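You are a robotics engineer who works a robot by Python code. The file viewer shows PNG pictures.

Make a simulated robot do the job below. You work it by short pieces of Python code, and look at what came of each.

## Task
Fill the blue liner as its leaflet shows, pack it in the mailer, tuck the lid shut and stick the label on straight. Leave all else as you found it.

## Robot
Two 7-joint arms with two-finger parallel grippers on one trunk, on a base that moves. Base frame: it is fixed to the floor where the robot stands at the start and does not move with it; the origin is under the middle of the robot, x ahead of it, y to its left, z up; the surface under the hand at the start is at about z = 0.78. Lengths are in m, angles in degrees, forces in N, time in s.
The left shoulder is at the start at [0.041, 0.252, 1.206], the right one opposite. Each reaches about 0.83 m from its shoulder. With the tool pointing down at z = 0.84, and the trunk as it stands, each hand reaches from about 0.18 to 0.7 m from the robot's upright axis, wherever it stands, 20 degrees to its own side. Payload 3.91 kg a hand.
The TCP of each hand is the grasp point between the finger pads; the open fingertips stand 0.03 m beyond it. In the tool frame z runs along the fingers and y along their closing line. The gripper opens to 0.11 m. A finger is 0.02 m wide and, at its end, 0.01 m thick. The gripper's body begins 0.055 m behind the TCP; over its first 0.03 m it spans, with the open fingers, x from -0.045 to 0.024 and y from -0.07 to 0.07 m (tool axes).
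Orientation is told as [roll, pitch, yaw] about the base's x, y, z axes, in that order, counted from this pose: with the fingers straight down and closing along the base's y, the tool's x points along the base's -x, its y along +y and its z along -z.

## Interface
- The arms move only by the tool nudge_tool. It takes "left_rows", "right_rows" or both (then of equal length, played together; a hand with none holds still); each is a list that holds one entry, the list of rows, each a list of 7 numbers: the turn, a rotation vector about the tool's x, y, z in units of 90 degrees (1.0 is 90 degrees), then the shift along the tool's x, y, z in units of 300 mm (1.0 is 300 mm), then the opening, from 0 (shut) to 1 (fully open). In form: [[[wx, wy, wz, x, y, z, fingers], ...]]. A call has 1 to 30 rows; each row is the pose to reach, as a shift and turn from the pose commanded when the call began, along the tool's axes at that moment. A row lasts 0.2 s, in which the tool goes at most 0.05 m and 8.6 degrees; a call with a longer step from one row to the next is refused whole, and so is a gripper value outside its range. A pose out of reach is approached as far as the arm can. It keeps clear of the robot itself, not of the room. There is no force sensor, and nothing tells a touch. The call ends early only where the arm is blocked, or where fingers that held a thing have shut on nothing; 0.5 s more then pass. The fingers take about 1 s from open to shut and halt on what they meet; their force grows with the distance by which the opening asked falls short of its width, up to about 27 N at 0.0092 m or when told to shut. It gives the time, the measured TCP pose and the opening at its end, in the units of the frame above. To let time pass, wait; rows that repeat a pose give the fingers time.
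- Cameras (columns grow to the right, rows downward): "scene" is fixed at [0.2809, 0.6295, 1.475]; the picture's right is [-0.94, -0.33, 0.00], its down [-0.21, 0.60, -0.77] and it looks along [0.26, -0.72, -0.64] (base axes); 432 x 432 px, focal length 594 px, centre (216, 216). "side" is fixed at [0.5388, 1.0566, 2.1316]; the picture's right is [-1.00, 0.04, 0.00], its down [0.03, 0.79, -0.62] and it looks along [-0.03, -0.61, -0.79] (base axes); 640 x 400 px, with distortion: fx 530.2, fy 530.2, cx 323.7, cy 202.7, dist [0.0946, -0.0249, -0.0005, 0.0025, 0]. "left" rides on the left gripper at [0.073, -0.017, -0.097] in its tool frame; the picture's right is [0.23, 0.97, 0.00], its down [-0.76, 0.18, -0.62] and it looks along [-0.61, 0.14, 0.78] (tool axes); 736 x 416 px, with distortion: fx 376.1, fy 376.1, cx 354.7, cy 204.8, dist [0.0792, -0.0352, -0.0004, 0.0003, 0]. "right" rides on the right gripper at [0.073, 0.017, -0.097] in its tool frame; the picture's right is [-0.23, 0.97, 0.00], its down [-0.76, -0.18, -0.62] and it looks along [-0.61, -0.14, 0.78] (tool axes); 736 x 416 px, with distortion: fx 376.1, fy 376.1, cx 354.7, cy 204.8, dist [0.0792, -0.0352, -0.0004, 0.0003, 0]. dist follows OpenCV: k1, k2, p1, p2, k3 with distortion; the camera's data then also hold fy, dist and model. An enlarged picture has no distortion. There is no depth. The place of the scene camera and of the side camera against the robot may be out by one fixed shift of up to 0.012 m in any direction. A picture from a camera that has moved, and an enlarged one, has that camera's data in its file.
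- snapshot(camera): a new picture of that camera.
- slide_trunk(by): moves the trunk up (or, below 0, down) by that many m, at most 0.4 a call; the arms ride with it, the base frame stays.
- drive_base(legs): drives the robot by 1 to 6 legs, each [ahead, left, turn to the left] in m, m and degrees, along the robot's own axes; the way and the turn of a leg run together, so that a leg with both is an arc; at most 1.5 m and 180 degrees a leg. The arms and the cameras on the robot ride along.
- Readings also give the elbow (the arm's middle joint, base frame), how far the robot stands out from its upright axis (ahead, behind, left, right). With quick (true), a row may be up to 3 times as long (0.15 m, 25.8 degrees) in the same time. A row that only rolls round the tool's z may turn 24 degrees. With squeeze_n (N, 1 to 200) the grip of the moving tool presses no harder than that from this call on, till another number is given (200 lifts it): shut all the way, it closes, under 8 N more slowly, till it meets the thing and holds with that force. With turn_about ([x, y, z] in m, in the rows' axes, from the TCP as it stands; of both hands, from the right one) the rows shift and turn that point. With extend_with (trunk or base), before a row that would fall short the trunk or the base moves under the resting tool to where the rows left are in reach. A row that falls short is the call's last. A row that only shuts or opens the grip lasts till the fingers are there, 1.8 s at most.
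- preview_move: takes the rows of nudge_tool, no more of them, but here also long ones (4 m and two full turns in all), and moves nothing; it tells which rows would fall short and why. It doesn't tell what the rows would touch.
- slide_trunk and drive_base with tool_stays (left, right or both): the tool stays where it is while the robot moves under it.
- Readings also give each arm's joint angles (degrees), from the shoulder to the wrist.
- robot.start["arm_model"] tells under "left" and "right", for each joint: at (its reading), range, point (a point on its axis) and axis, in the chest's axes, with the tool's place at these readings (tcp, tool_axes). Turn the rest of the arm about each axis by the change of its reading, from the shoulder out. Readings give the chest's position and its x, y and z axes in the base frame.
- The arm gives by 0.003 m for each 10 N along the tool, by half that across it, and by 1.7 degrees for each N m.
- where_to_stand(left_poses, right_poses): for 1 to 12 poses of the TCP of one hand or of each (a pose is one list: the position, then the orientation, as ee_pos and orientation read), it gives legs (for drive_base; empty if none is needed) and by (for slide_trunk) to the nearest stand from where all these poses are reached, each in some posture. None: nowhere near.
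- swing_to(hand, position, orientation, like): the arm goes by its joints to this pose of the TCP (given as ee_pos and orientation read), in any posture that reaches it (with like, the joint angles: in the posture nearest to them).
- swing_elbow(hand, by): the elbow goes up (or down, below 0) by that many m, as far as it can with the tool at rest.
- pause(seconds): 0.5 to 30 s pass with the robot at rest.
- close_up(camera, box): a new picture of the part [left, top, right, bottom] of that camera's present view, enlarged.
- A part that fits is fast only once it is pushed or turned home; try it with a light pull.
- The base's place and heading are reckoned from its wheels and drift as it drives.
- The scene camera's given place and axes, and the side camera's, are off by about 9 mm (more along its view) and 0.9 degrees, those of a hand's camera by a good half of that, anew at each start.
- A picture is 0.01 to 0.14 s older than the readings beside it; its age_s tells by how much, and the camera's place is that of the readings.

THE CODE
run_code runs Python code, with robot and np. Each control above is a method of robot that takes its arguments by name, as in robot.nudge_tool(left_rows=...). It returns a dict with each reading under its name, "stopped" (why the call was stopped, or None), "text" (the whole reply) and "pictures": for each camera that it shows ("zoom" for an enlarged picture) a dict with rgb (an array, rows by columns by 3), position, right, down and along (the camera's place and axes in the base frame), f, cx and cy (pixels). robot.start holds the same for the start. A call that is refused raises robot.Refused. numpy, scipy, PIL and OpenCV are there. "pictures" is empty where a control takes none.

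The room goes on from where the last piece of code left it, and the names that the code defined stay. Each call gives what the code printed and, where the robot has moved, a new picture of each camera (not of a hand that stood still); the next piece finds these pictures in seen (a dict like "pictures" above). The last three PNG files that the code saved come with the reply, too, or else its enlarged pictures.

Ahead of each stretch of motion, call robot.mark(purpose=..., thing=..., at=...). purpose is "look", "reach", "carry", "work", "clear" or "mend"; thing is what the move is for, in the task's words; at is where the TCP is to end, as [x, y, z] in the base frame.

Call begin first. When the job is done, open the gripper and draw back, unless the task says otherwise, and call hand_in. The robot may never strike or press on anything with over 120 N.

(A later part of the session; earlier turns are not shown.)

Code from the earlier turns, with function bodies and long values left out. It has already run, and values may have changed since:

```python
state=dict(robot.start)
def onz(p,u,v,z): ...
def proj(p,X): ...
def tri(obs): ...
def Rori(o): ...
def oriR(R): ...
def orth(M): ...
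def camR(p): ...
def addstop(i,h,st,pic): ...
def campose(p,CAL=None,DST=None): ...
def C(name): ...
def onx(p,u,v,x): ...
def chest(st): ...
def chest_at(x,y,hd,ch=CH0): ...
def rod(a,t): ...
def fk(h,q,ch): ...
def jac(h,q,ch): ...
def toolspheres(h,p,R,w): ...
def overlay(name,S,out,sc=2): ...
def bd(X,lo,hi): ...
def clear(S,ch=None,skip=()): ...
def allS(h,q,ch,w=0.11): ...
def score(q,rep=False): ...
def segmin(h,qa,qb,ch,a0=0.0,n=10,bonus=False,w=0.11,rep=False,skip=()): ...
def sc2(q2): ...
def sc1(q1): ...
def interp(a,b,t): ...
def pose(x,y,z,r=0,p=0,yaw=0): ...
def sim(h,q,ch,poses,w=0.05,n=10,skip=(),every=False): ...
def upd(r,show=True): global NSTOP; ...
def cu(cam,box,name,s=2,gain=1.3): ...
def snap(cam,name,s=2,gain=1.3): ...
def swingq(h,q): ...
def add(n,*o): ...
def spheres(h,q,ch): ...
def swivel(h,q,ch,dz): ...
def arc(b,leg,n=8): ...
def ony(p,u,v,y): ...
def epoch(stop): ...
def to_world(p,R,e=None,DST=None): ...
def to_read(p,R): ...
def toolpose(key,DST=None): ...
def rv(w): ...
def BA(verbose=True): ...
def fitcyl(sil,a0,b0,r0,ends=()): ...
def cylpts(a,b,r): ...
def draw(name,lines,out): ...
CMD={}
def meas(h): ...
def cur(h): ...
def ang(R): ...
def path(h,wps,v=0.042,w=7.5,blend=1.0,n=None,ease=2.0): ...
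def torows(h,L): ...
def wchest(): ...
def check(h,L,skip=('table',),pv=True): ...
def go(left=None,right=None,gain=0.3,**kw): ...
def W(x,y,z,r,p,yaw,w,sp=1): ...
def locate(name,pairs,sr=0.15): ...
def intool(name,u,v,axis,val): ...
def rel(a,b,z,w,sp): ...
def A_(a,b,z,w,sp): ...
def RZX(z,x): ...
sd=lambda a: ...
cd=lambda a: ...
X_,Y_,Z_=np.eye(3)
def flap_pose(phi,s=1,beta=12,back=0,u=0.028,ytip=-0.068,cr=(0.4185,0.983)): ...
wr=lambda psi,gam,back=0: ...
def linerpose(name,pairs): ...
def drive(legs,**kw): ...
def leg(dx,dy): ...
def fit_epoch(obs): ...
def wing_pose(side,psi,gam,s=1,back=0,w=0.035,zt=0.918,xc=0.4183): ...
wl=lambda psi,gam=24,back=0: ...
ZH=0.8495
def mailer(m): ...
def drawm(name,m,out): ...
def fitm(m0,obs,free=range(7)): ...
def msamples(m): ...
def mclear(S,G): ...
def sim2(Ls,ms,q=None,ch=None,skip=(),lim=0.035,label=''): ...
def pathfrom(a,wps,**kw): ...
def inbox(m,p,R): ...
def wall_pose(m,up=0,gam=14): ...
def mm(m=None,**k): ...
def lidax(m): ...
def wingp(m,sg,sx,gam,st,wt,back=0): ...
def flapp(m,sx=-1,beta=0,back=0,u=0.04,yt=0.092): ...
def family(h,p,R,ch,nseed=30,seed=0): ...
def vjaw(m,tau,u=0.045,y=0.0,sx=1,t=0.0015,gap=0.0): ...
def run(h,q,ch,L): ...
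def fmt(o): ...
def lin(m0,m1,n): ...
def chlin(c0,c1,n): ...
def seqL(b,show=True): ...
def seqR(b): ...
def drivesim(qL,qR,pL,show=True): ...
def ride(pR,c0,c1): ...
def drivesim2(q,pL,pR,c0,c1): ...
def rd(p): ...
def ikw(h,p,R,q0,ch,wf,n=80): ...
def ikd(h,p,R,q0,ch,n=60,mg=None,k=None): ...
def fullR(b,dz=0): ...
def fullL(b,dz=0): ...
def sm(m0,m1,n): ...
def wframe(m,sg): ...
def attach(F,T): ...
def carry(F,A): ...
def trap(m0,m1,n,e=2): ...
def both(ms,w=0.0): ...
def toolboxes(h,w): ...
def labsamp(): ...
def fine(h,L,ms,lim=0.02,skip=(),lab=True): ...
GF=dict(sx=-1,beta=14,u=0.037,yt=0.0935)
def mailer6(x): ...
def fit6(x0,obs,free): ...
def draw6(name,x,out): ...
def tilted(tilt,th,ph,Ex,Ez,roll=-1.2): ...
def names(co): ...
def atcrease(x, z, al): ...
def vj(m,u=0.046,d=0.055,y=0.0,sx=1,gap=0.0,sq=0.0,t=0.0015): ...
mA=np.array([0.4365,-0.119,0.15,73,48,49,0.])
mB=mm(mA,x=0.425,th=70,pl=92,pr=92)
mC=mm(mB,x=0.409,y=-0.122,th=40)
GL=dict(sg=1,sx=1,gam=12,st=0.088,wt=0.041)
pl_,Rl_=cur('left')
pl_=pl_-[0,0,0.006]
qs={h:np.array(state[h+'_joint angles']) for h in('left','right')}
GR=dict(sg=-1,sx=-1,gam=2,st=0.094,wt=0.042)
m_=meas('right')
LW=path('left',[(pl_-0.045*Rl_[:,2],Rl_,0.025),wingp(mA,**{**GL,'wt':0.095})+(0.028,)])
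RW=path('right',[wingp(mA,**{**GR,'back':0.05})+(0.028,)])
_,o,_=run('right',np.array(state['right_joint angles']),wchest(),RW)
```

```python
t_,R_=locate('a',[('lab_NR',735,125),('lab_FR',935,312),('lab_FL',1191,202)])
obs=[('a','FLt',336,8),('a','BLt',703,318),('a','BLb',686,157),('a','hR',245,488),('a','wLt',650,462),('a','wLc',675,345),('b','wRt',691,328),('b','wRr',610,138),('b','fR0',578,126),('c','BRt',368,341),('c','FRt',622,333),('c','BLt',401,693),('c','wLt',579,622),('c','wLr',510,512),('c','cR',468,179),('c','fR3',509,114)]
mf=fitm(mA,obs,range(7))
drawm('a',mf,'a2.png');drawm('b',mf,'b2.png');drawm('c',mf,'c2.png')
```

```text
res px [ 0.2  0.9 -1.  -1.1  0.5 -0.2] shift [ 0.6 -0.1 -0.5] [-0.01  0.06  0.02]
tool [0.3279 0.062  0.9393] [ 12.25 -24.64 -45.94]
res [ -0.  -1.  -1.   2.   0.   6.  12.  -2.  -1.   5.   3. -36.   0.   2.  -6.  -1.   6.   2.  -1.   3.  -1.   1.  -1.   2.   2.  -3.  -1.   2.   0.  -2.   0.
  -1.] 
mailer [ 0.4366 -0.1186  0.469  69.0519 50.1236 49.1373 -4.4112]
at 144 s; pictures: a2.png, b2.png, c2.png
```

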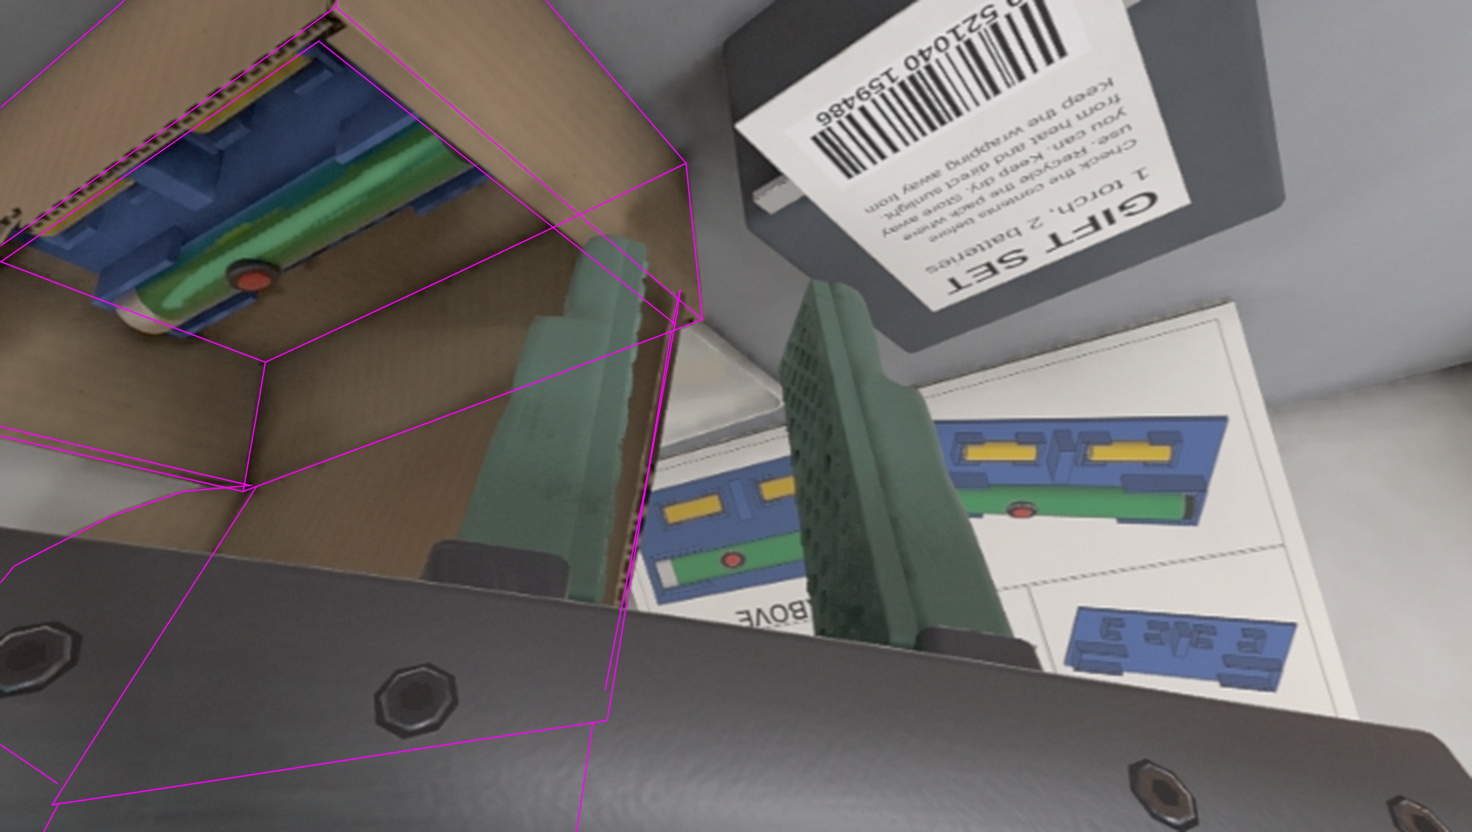

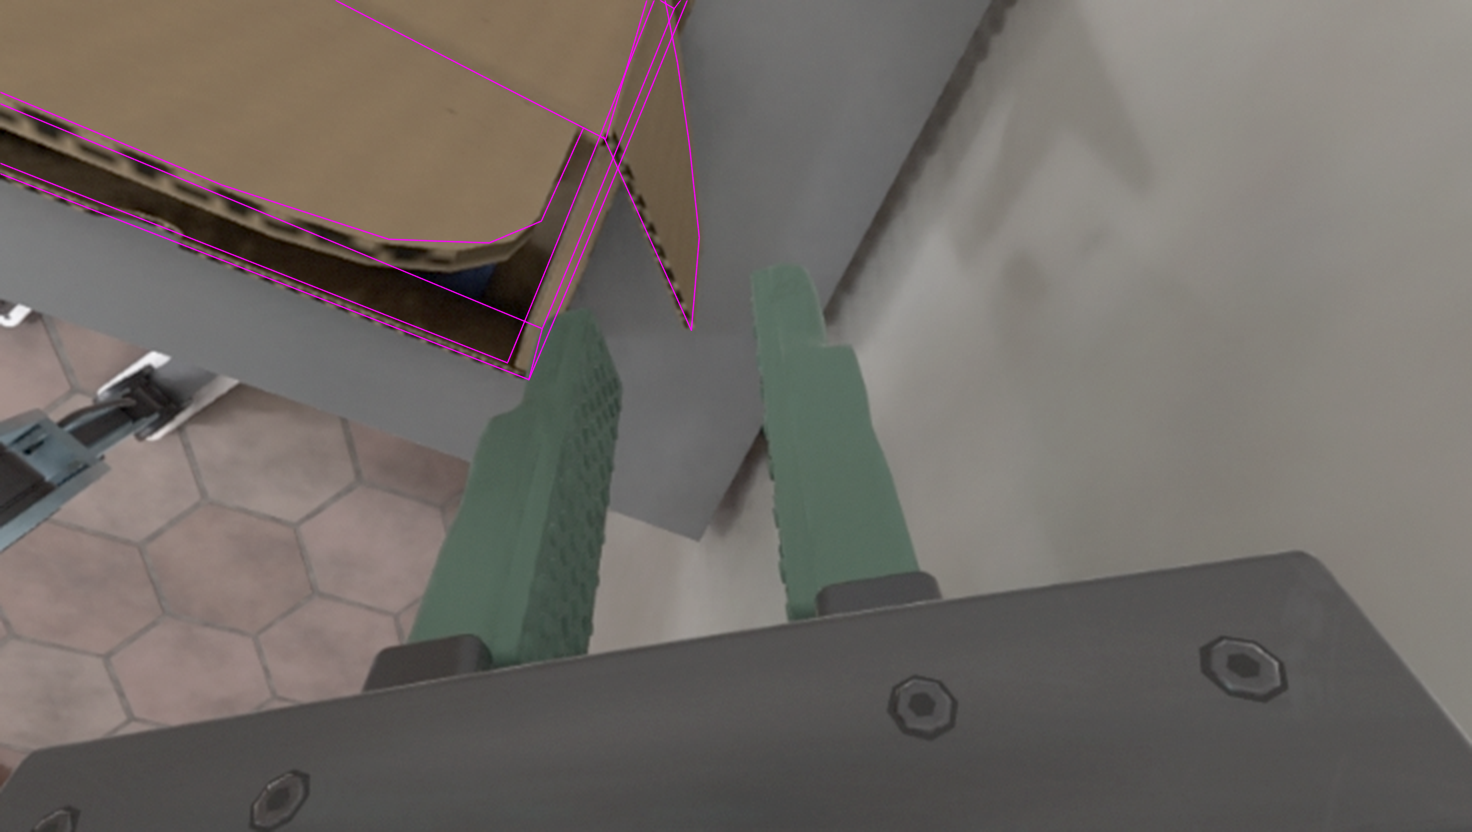

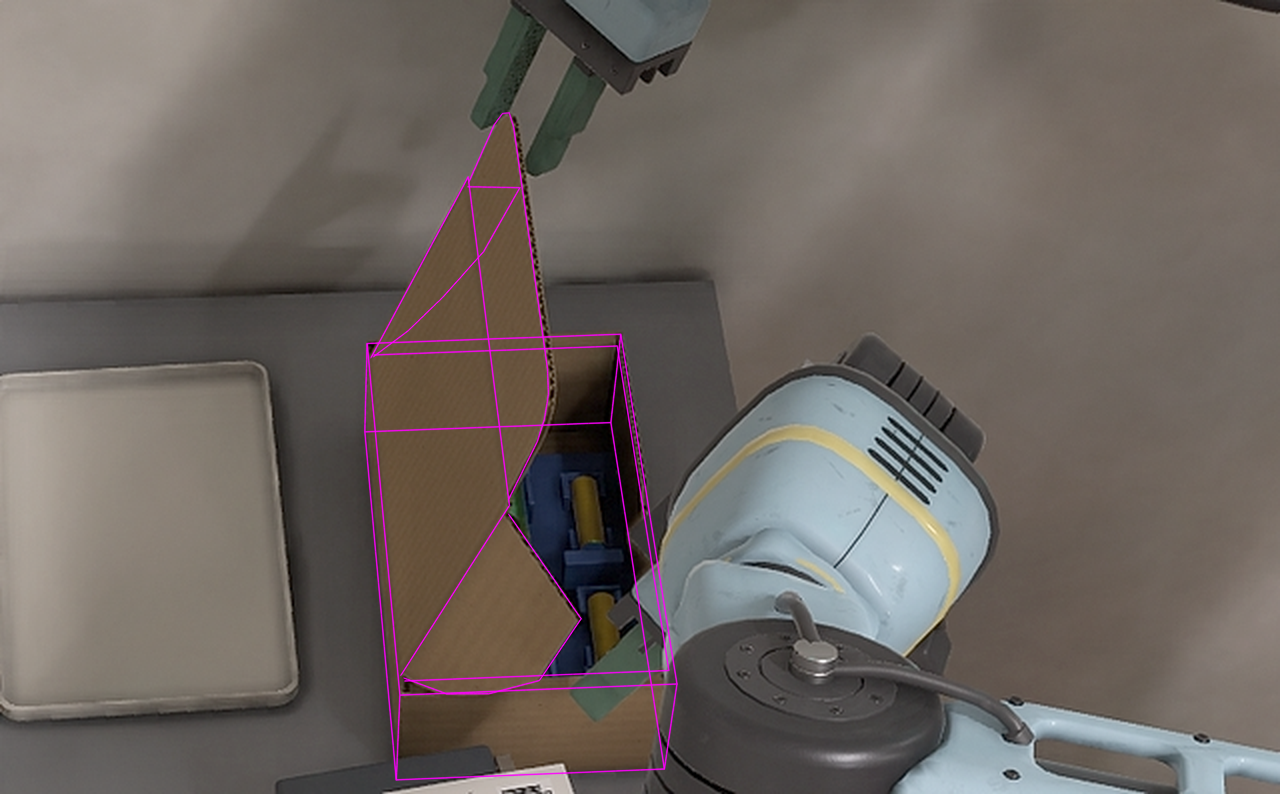

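```python
print('liner near-right corner',onz(C('c'),608,453,0.785),'handle near end',onz(C('c'),622,549,0.815),'inner front wall x',mf[0]-0.1363)
mA=mm(mf,ph=-2)
LW=path('left',[wingp(mA,**{**GL,'wt':0.078})+(0.026,0.7),wingp(mA,**GL)+(0.018,0.7)]);RW=path('right',[wingp(mA,**{**GR,'back':0.028})+(0.026,0.7),wingp(mA,**GR)+(0.018,0.7)])
q=sim2({'left':LW,'right':RW},mA,lim=0.05);fine('left',LW,mA);fine('right',RW,mA)
robot.mark(purpose='mend',thing="side wings of the mailer's lid",at=rd(wingp(mA,**GL)))
go(left=LW,right=RW,gain=0.5)
snap('left','a.png',gain=1.5);snap('right','b.png',gain=1.5)
drawm('a',mA,'a2.png');drawm('b',mA,'b2.png')
```

```text
liner near-right corner [ 0.3035 -0.2161  0.785 ] handle near end [ 0.3085 -0.1166  0.815 ] inner front wall x 0.3003282882777225
 left 5 [ 112.   11. -112.   94.   60.  -73.   78.] el [0.325 0.331 1.22 ] e0.000 lid 0.034@4 flap 0.025@4 wingL 0.004@4 arms 0.172
 right 4 [  82.   27.  -54.   65. -120.   78.  -40.] el [-0.015 -0.251  1.09 ] e0.000 wall 0.039@0 lid 0.032@0 flap 0.024@3 wingR 0.004@3 arms 0.172
  fine left flap 0.0179(body@4) wingL 0.0090(f-@4)
  fine right flap 0.0183(cam@3) wingR 0.0090(f-@3)
t 145.3 left at [0.3586 0.0246 0.9458] [ 15.  -27.7 -44.9] dev mm [-1.1 -0.1 -0.3] [-0.07 -0.09 -0.38] grip 0.019 q [112.9, 11.2, -112.7, 94.6, 60.1, -72.9, 78.4] el [0.3284, 0.3285, 1.2199] chest [-0.1159, 0.2261, 1.214]
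t 145.3 right at [ 0.3631 -0.2601  0.9524] [  14.3   17.4 -136.3] dev mm [ 0.   1.  -1.3] [-0.2   0.1  -0.09] grip 0.0192 q [82.5, 26.9, -54.0, 65.5, -120.5, 77.7, -39.4] el [-0.0114, -0.2489, 1.0882] chest [-0.1159, 0.2261, 1.214]
["left joints allow a turn about the tool's z of: [260.0, -160.0]", "right joints allow a turn about the tool's z of: [230.0, -130.0]"]
at 145 s; pictures: scene, right, left, side, b.png, a2.png, b2.png
```

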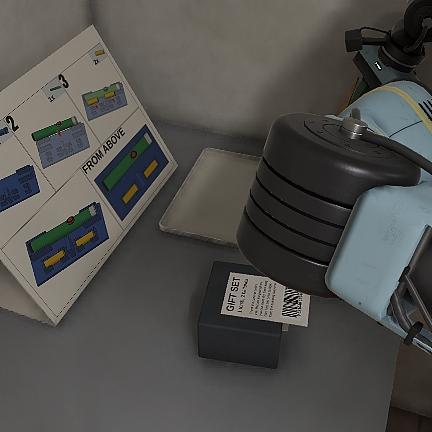

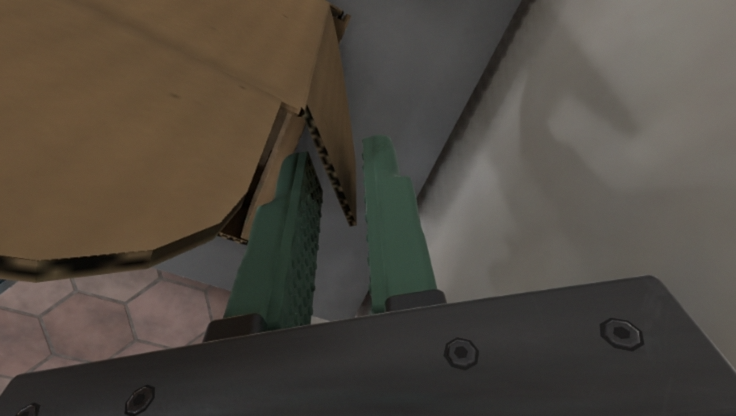

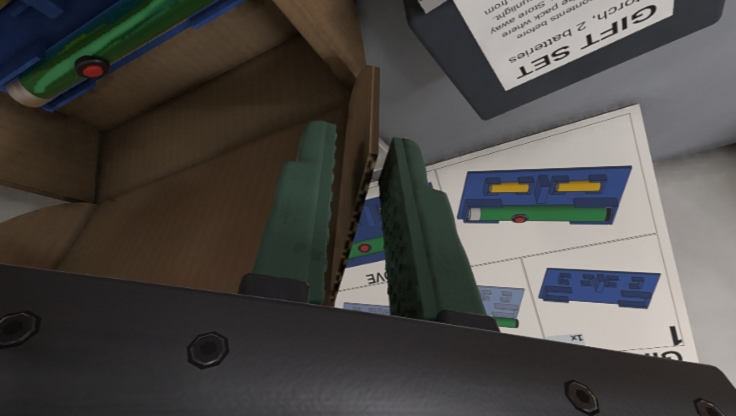

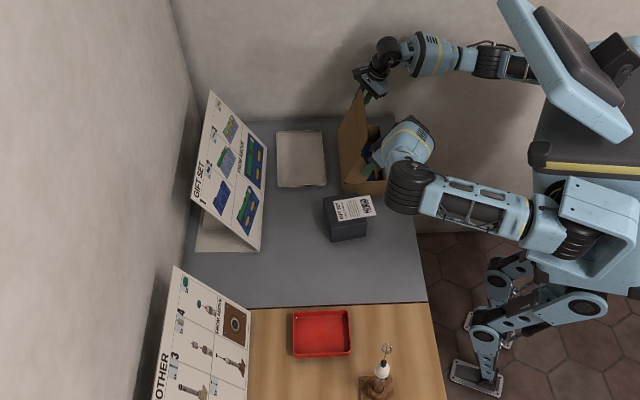

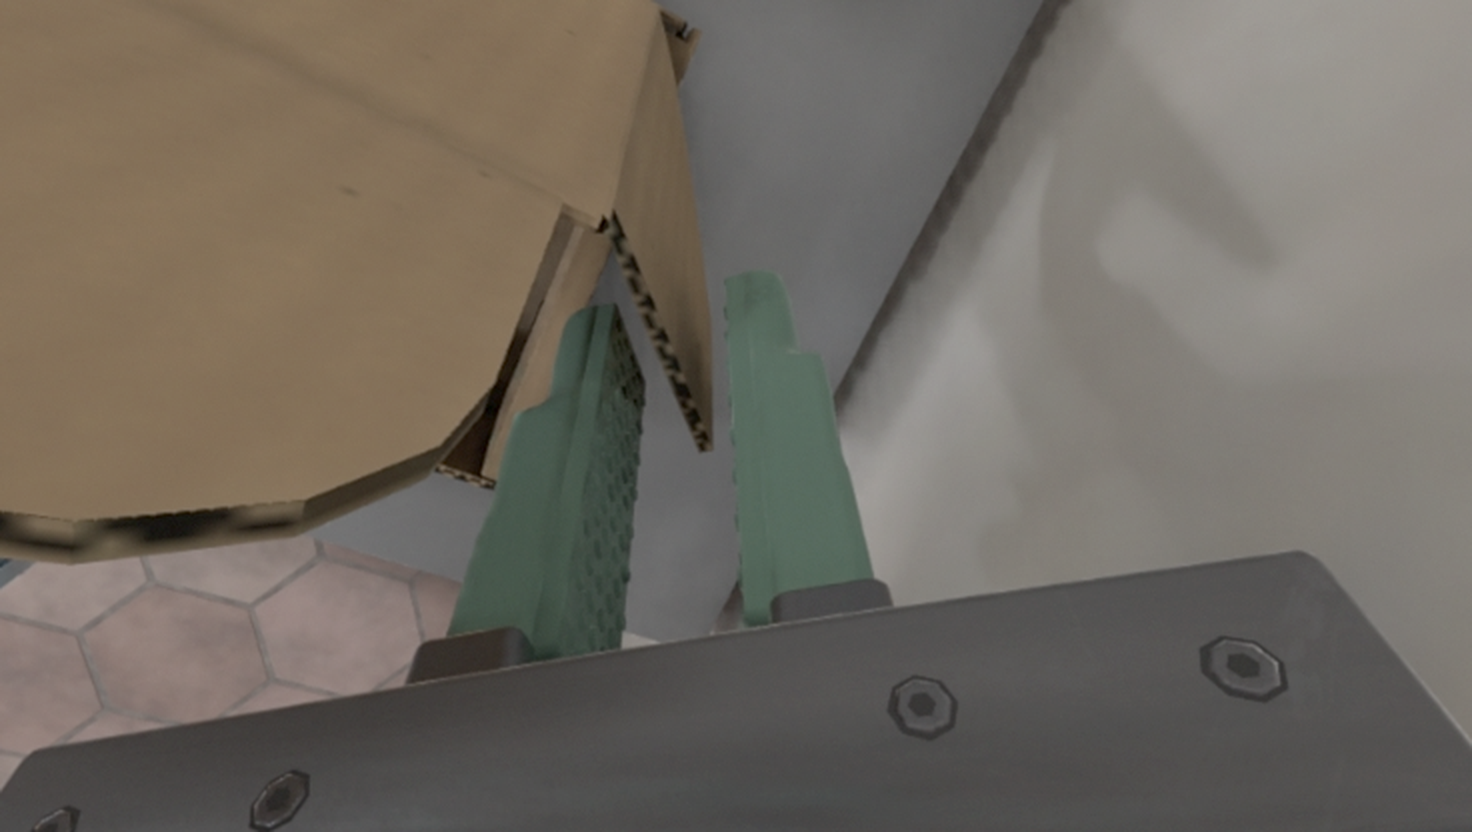

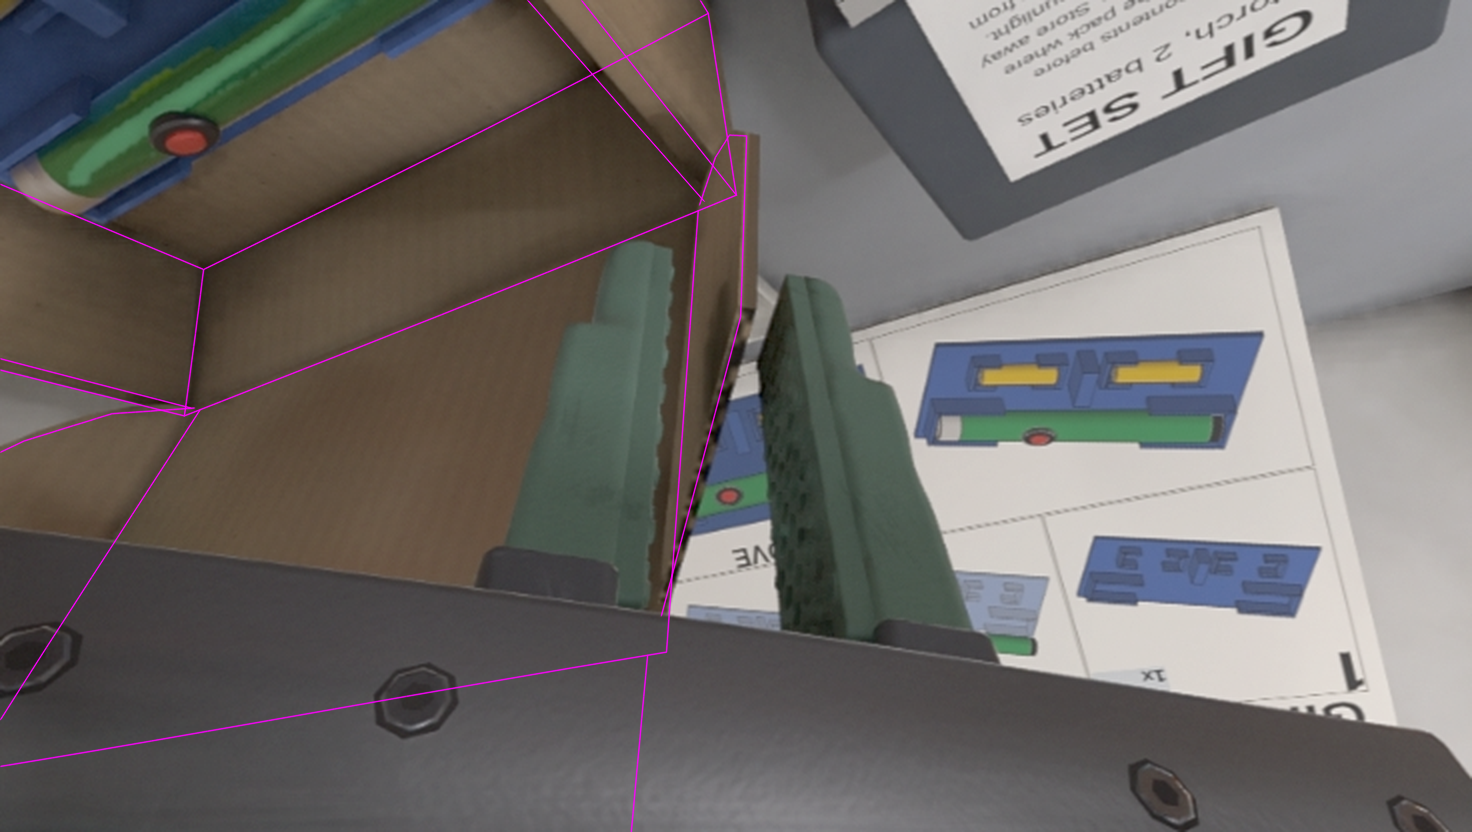

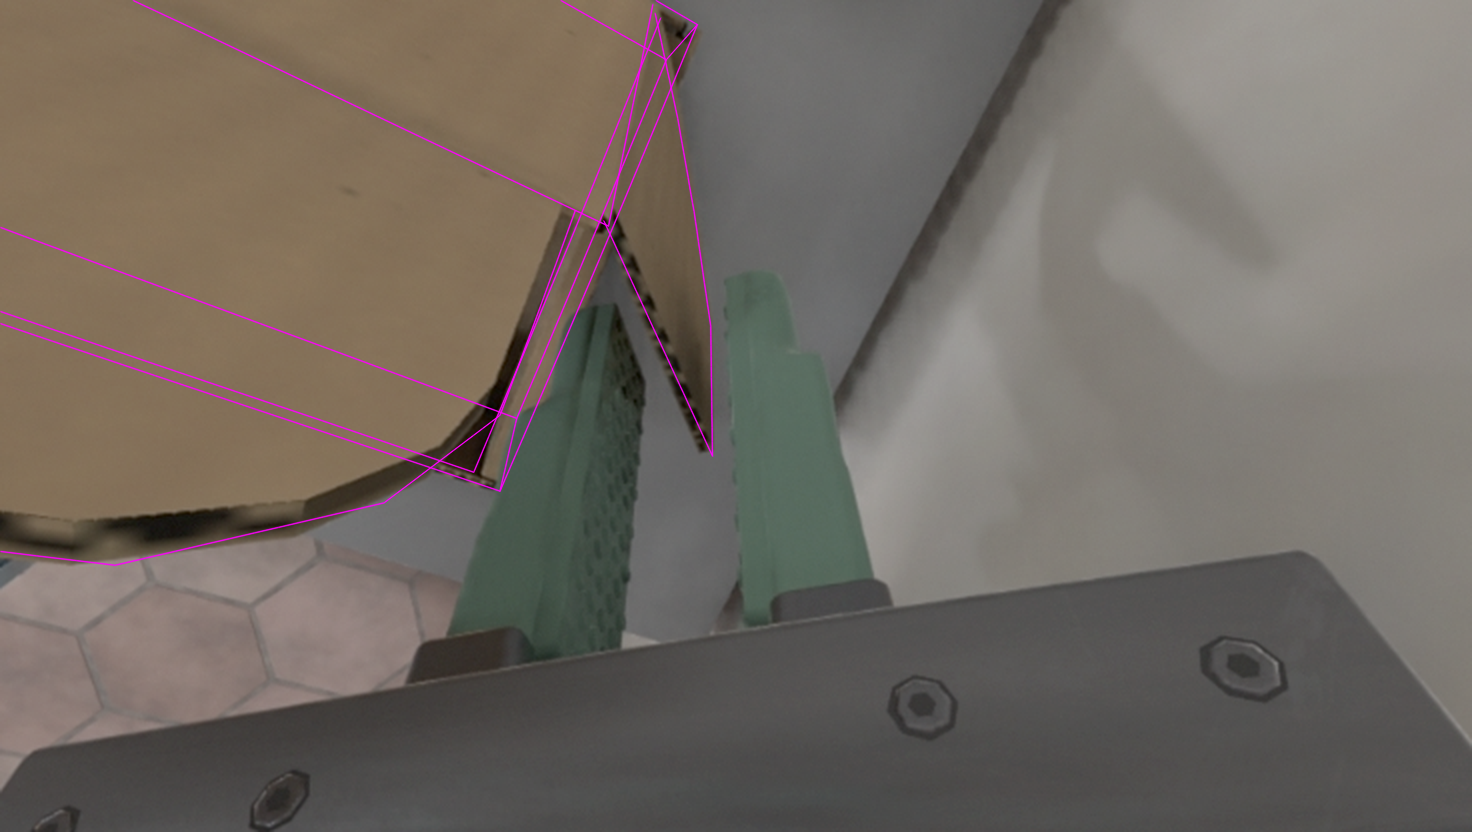

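```python
dR=np.zeros(7)
AL=attach(wframe(mA,1),cur('left'));AR=attach(wframe(mA,-1),cur('right'))
mB=mm(mA,x=0.415,y=-0.121,th=70,pl=92,pr=92);mC=mm(mB,x=0.409,y=-0.122,th=40)
ms=trap(mA,mB,7,1.5)+trap(mB,mC,7);b_=both(ms)
for i in range(len(ms)):
    f=min(1,(i+1)/7);b_['left'][i]=(b_['left'][i][0]+f*0.0008*Y_,)+b_['left'][i][1:]
q=sim2(b_,ms,skip=('wingL','wingR'),lim=0.05)
_,o,_=run('right',np.array(state['right_joint angles']),wchest(),b_['right'])
if o['wall']>0.02:
    robot.mark(purpose='mend',thing="side wings of the mailer's lid",at=rd(b_['left'][-1]))
    go(left=[cur('left')+(0.0,)],right=[cur('right')+(0.0,)],squeeze_n=16,gain=0)
    go(**b_)
snap('left','a.png');snap('right','b.png');cu('side',[320,80,440,200],'c.png')
drawm('a',mC,'a2.png');drawm('b',mC,'b2.png');drawm('c',mC,'c2.png')
```

```text
left 14 [ 100.  -13. -124.   82.   39. -101.  138.] el [0.245 0.214 1.145] e0.000 torso 0.022@13 lid 0.032@0 flap 0.021@7 walls 0.021@13 arms 0.079
 right 14 [  49.   42.  -41.   99. -139.   46.   15.] el [-0.168 -0.264  0.996] e0.000 wall 0.037@10 lid 0.031@0 flap 0.014@6 walls 0.025@13 arms 0.079
t 146.7 left at [0.3584 0.0251 0.9456] [ 15.3 -27.9 -44.9] dev mm [-0.7  0.4 -0.4] [-0.01 -0.4   0.02] grip 0.0022 q [112.9, 11.1, -112.8, 94.7, 59.9, -73.2, 78.7] el [0.3254, 0.3285, 1.2211] chest [-0.1159, 0.2261, 1.214]
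t 146.7 right at [ 0.3631 -0.26    0.9526] [  14.4   17.4 -136.1] dev mm [ 0.1  0.6 -0.4] [-0.18 -0.06  0.13] grip 0.0021 q [82.5, 27.0, -54.0, 65.7, -120.5, 77.6, -39.5] el [-0.0146, -0.2486, 1.0885] chest [-0.1159, 0.2261, 1.214]
["left joints allow a turn about the tool's z of: [260.0, -160.0]", "right joints allow a turn about the tool's z of: [230.0, -130.0]"]
t 149.8 left at [ 0.2871 -0.0106  0.889 ] [ -3.1 -62.1   4.5] dev mm [-0.4 -0.   0.5] [ 0.01 -0.04  0.21] grip 0.0022 q [100.4, -13.8, -124.3, 82.0, 39.7, -100.8, 138.4] el [0.249, 0.2144, 1.149] chest [-0.1158, 0.2262, 1.214]
t 149.8 right at [ 0.2885 -0.2356  0.8968] [ -2.6  52.1 177.2] dev mm [ 0.6 -0.9  0.8] [ 0.11 -0.24  0.14] grip 0.0021 q [48.5, 41.5, -39.0, 98.9, -138.9, 46.0, 13.5] el [-0.1672, -0.2592, 0.9928] chest [-0.1158, 0.2262, 1.214]
["left joints allow a turn about the tool's z of: [30.0, -90.0]", "right joints allow a turn about the tool's z of: [210.0, -250.0]"]
at 150 s; pictures: scene, right, left, side, a2.png, b2.png, c2.png
```

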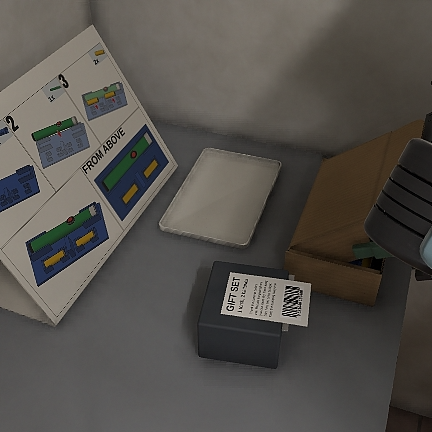

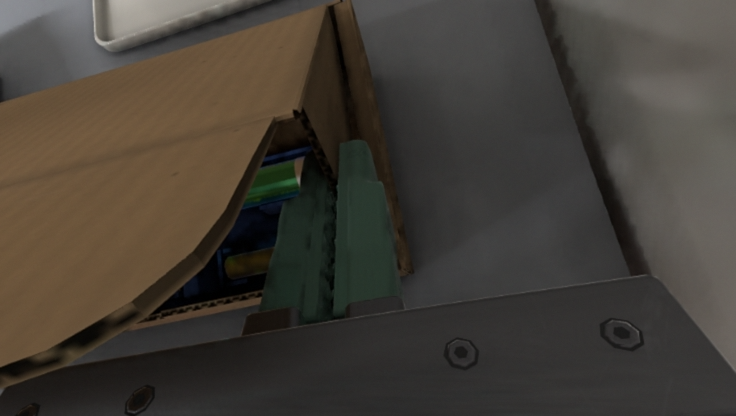

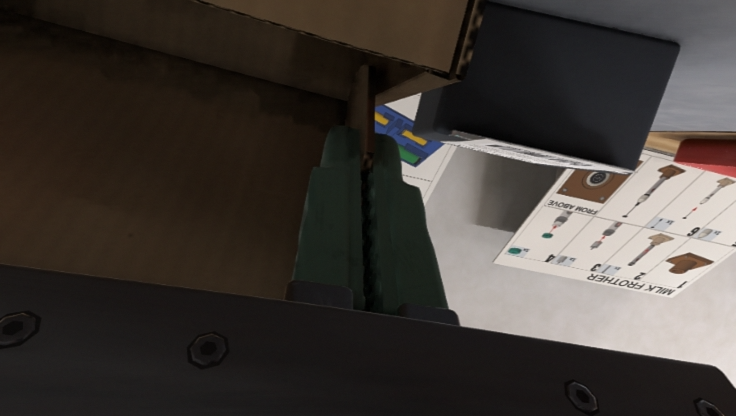

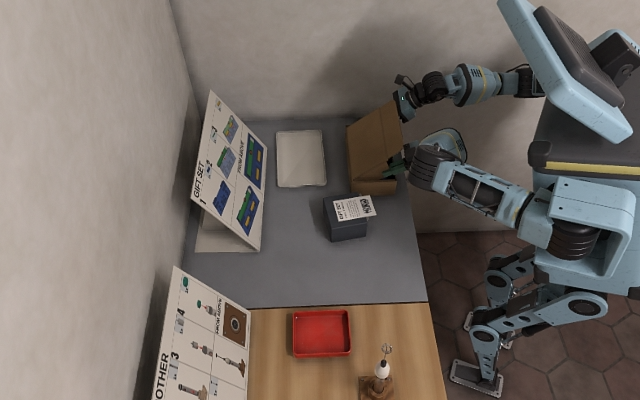

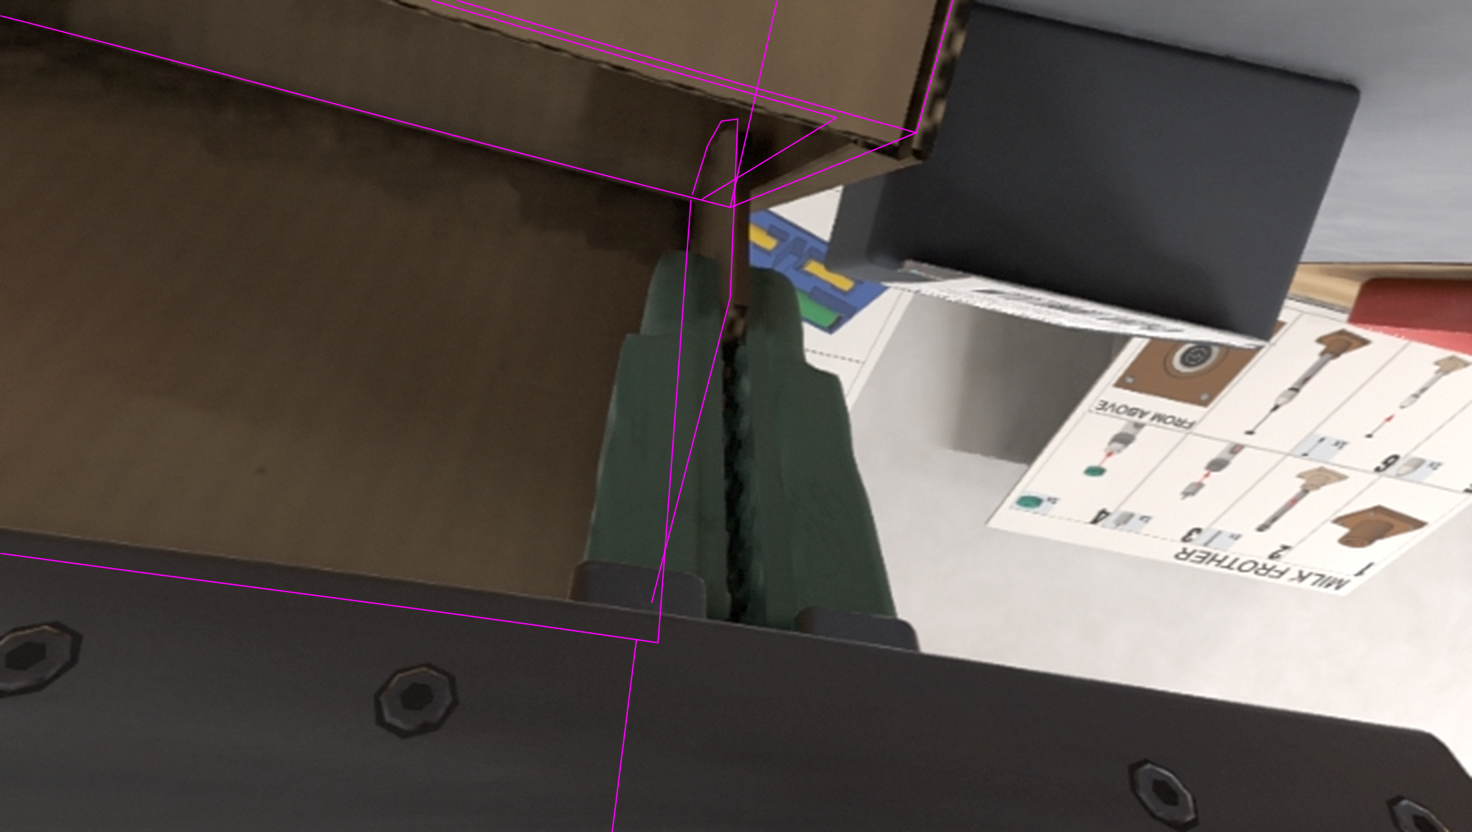

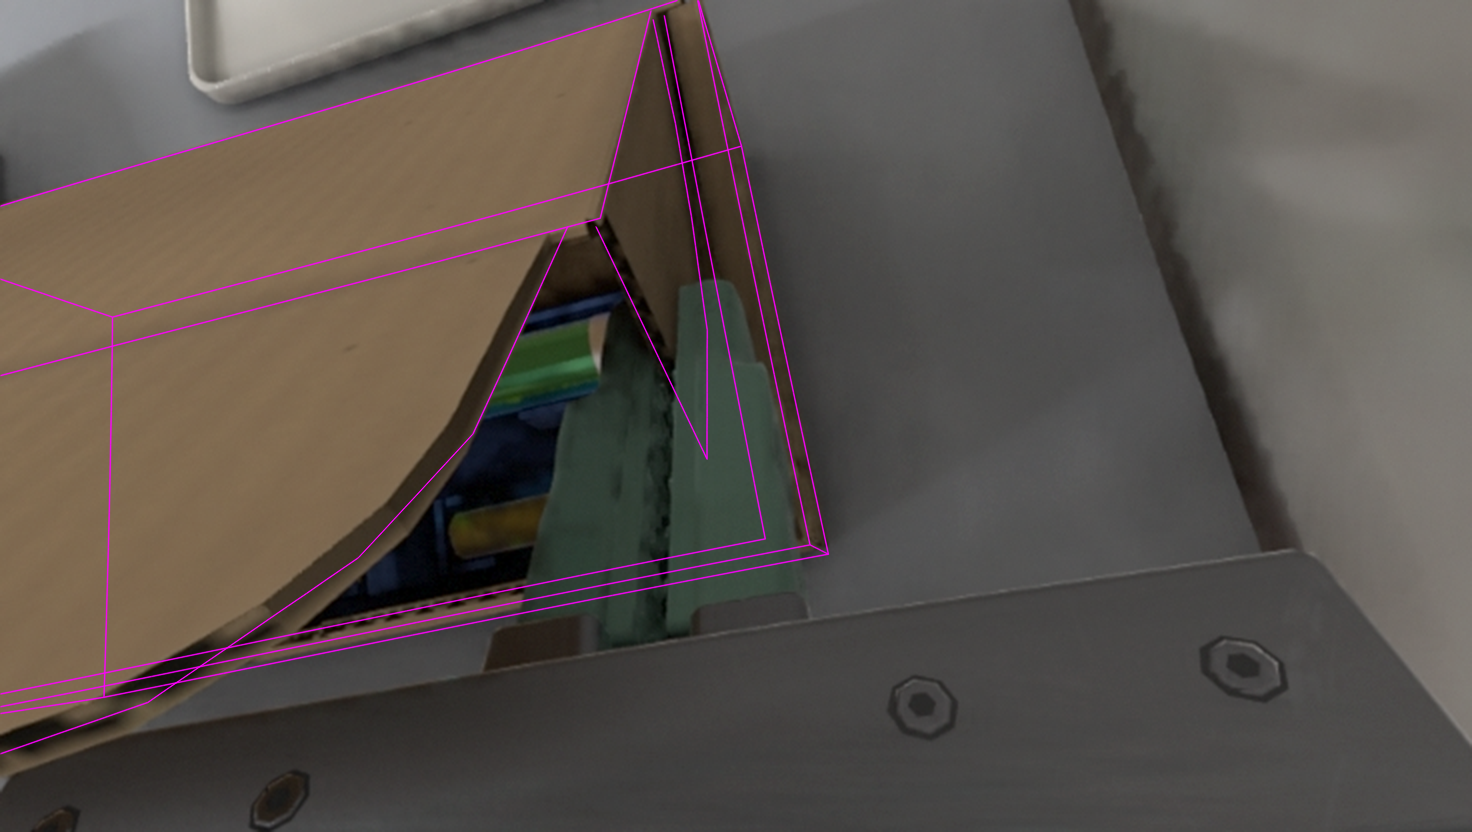

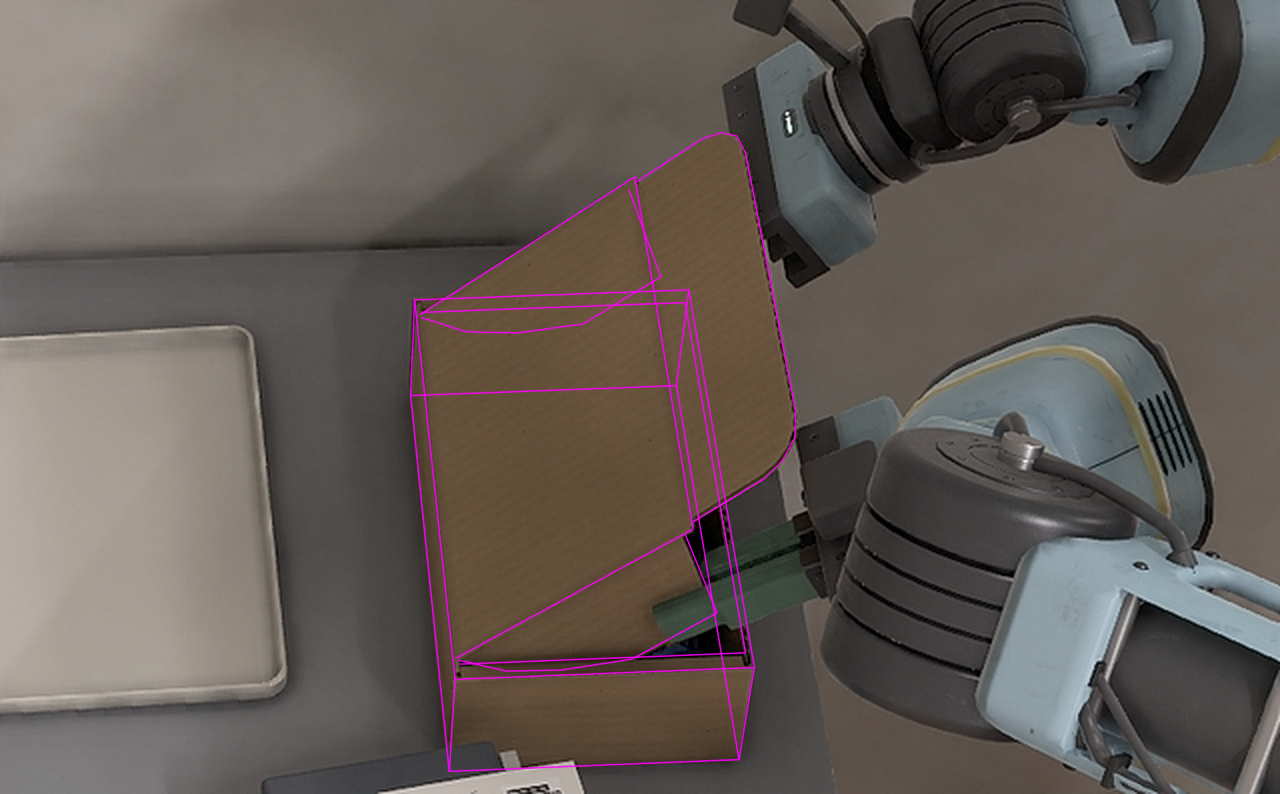

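```python
mC=mm(mC,x=0.4088,y=-0.1212,yaw=0.4,th=39.8,pl=89,pr=90,ph=-2)
GF=dict(sx=-1,beta=14,u=0.037,yt=0.094)
robot.mark(purpose='reach',thing="front flap of the mailer's lid",at=rd(flapp(mC,**GF)))
p,R=cur('left')
LF=pathfrom((p,R,0.018),[(p-0.036*R[:,2],R,0.018,0.8),flapp(mC,back=0.05,**GF)+(0.022,),flapp(mC,**GF)+(0.018,0.7)])
q=sim2({'left':LF},mC);fine('left',LF,mC)
pv=robot.preview_move(left_rows=[torows('left',LF)])['text'];print(pv)
if pv.startswith('every'):
    go(left=[(p,R,0.018)]+LF,squeeze_n=200)
snap('left','a.png');snap('right','b.png');cu('side',[320,80,440,200],'c.png')
drawm('a',mC,'a2.png');drawm('c',mC,'c2.png')
```

```text
left 19 [ 110.   22. -132.  113.  -43.  -49.   85.] el [0.341 0.397 1.194] e0.000 torso 0.019@1 lid 0.019@7 flap 0.004@18 wingL 0.002@0 walls 0.023@0 arms 0.081
  fine left lid 0.0170(f+@6) flap 0.0090(f+@18) wingL 0.0057(f+@0)
every row is in reach
t 154.5 left at [0.2713 0.0004 0.9661] [  78.1  -40.1 -161.4] dev mm [ 0.  -0.5  0.6] [-0.16 -0.31 -0.07] grip 0.0181 q [112.2, 19.7, -135.7, 113.2, -42.8, -51.8, 87.8] el [0.3412, 0.3827, 1.2076] chest [-0.1152, 0.2275, 1.214]
["left joints allow a turn about the tool's z of: [270.0, -260.0]"]
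at 155 s; pictures: scene, left, side, c.png, a2.png, c2.png
```

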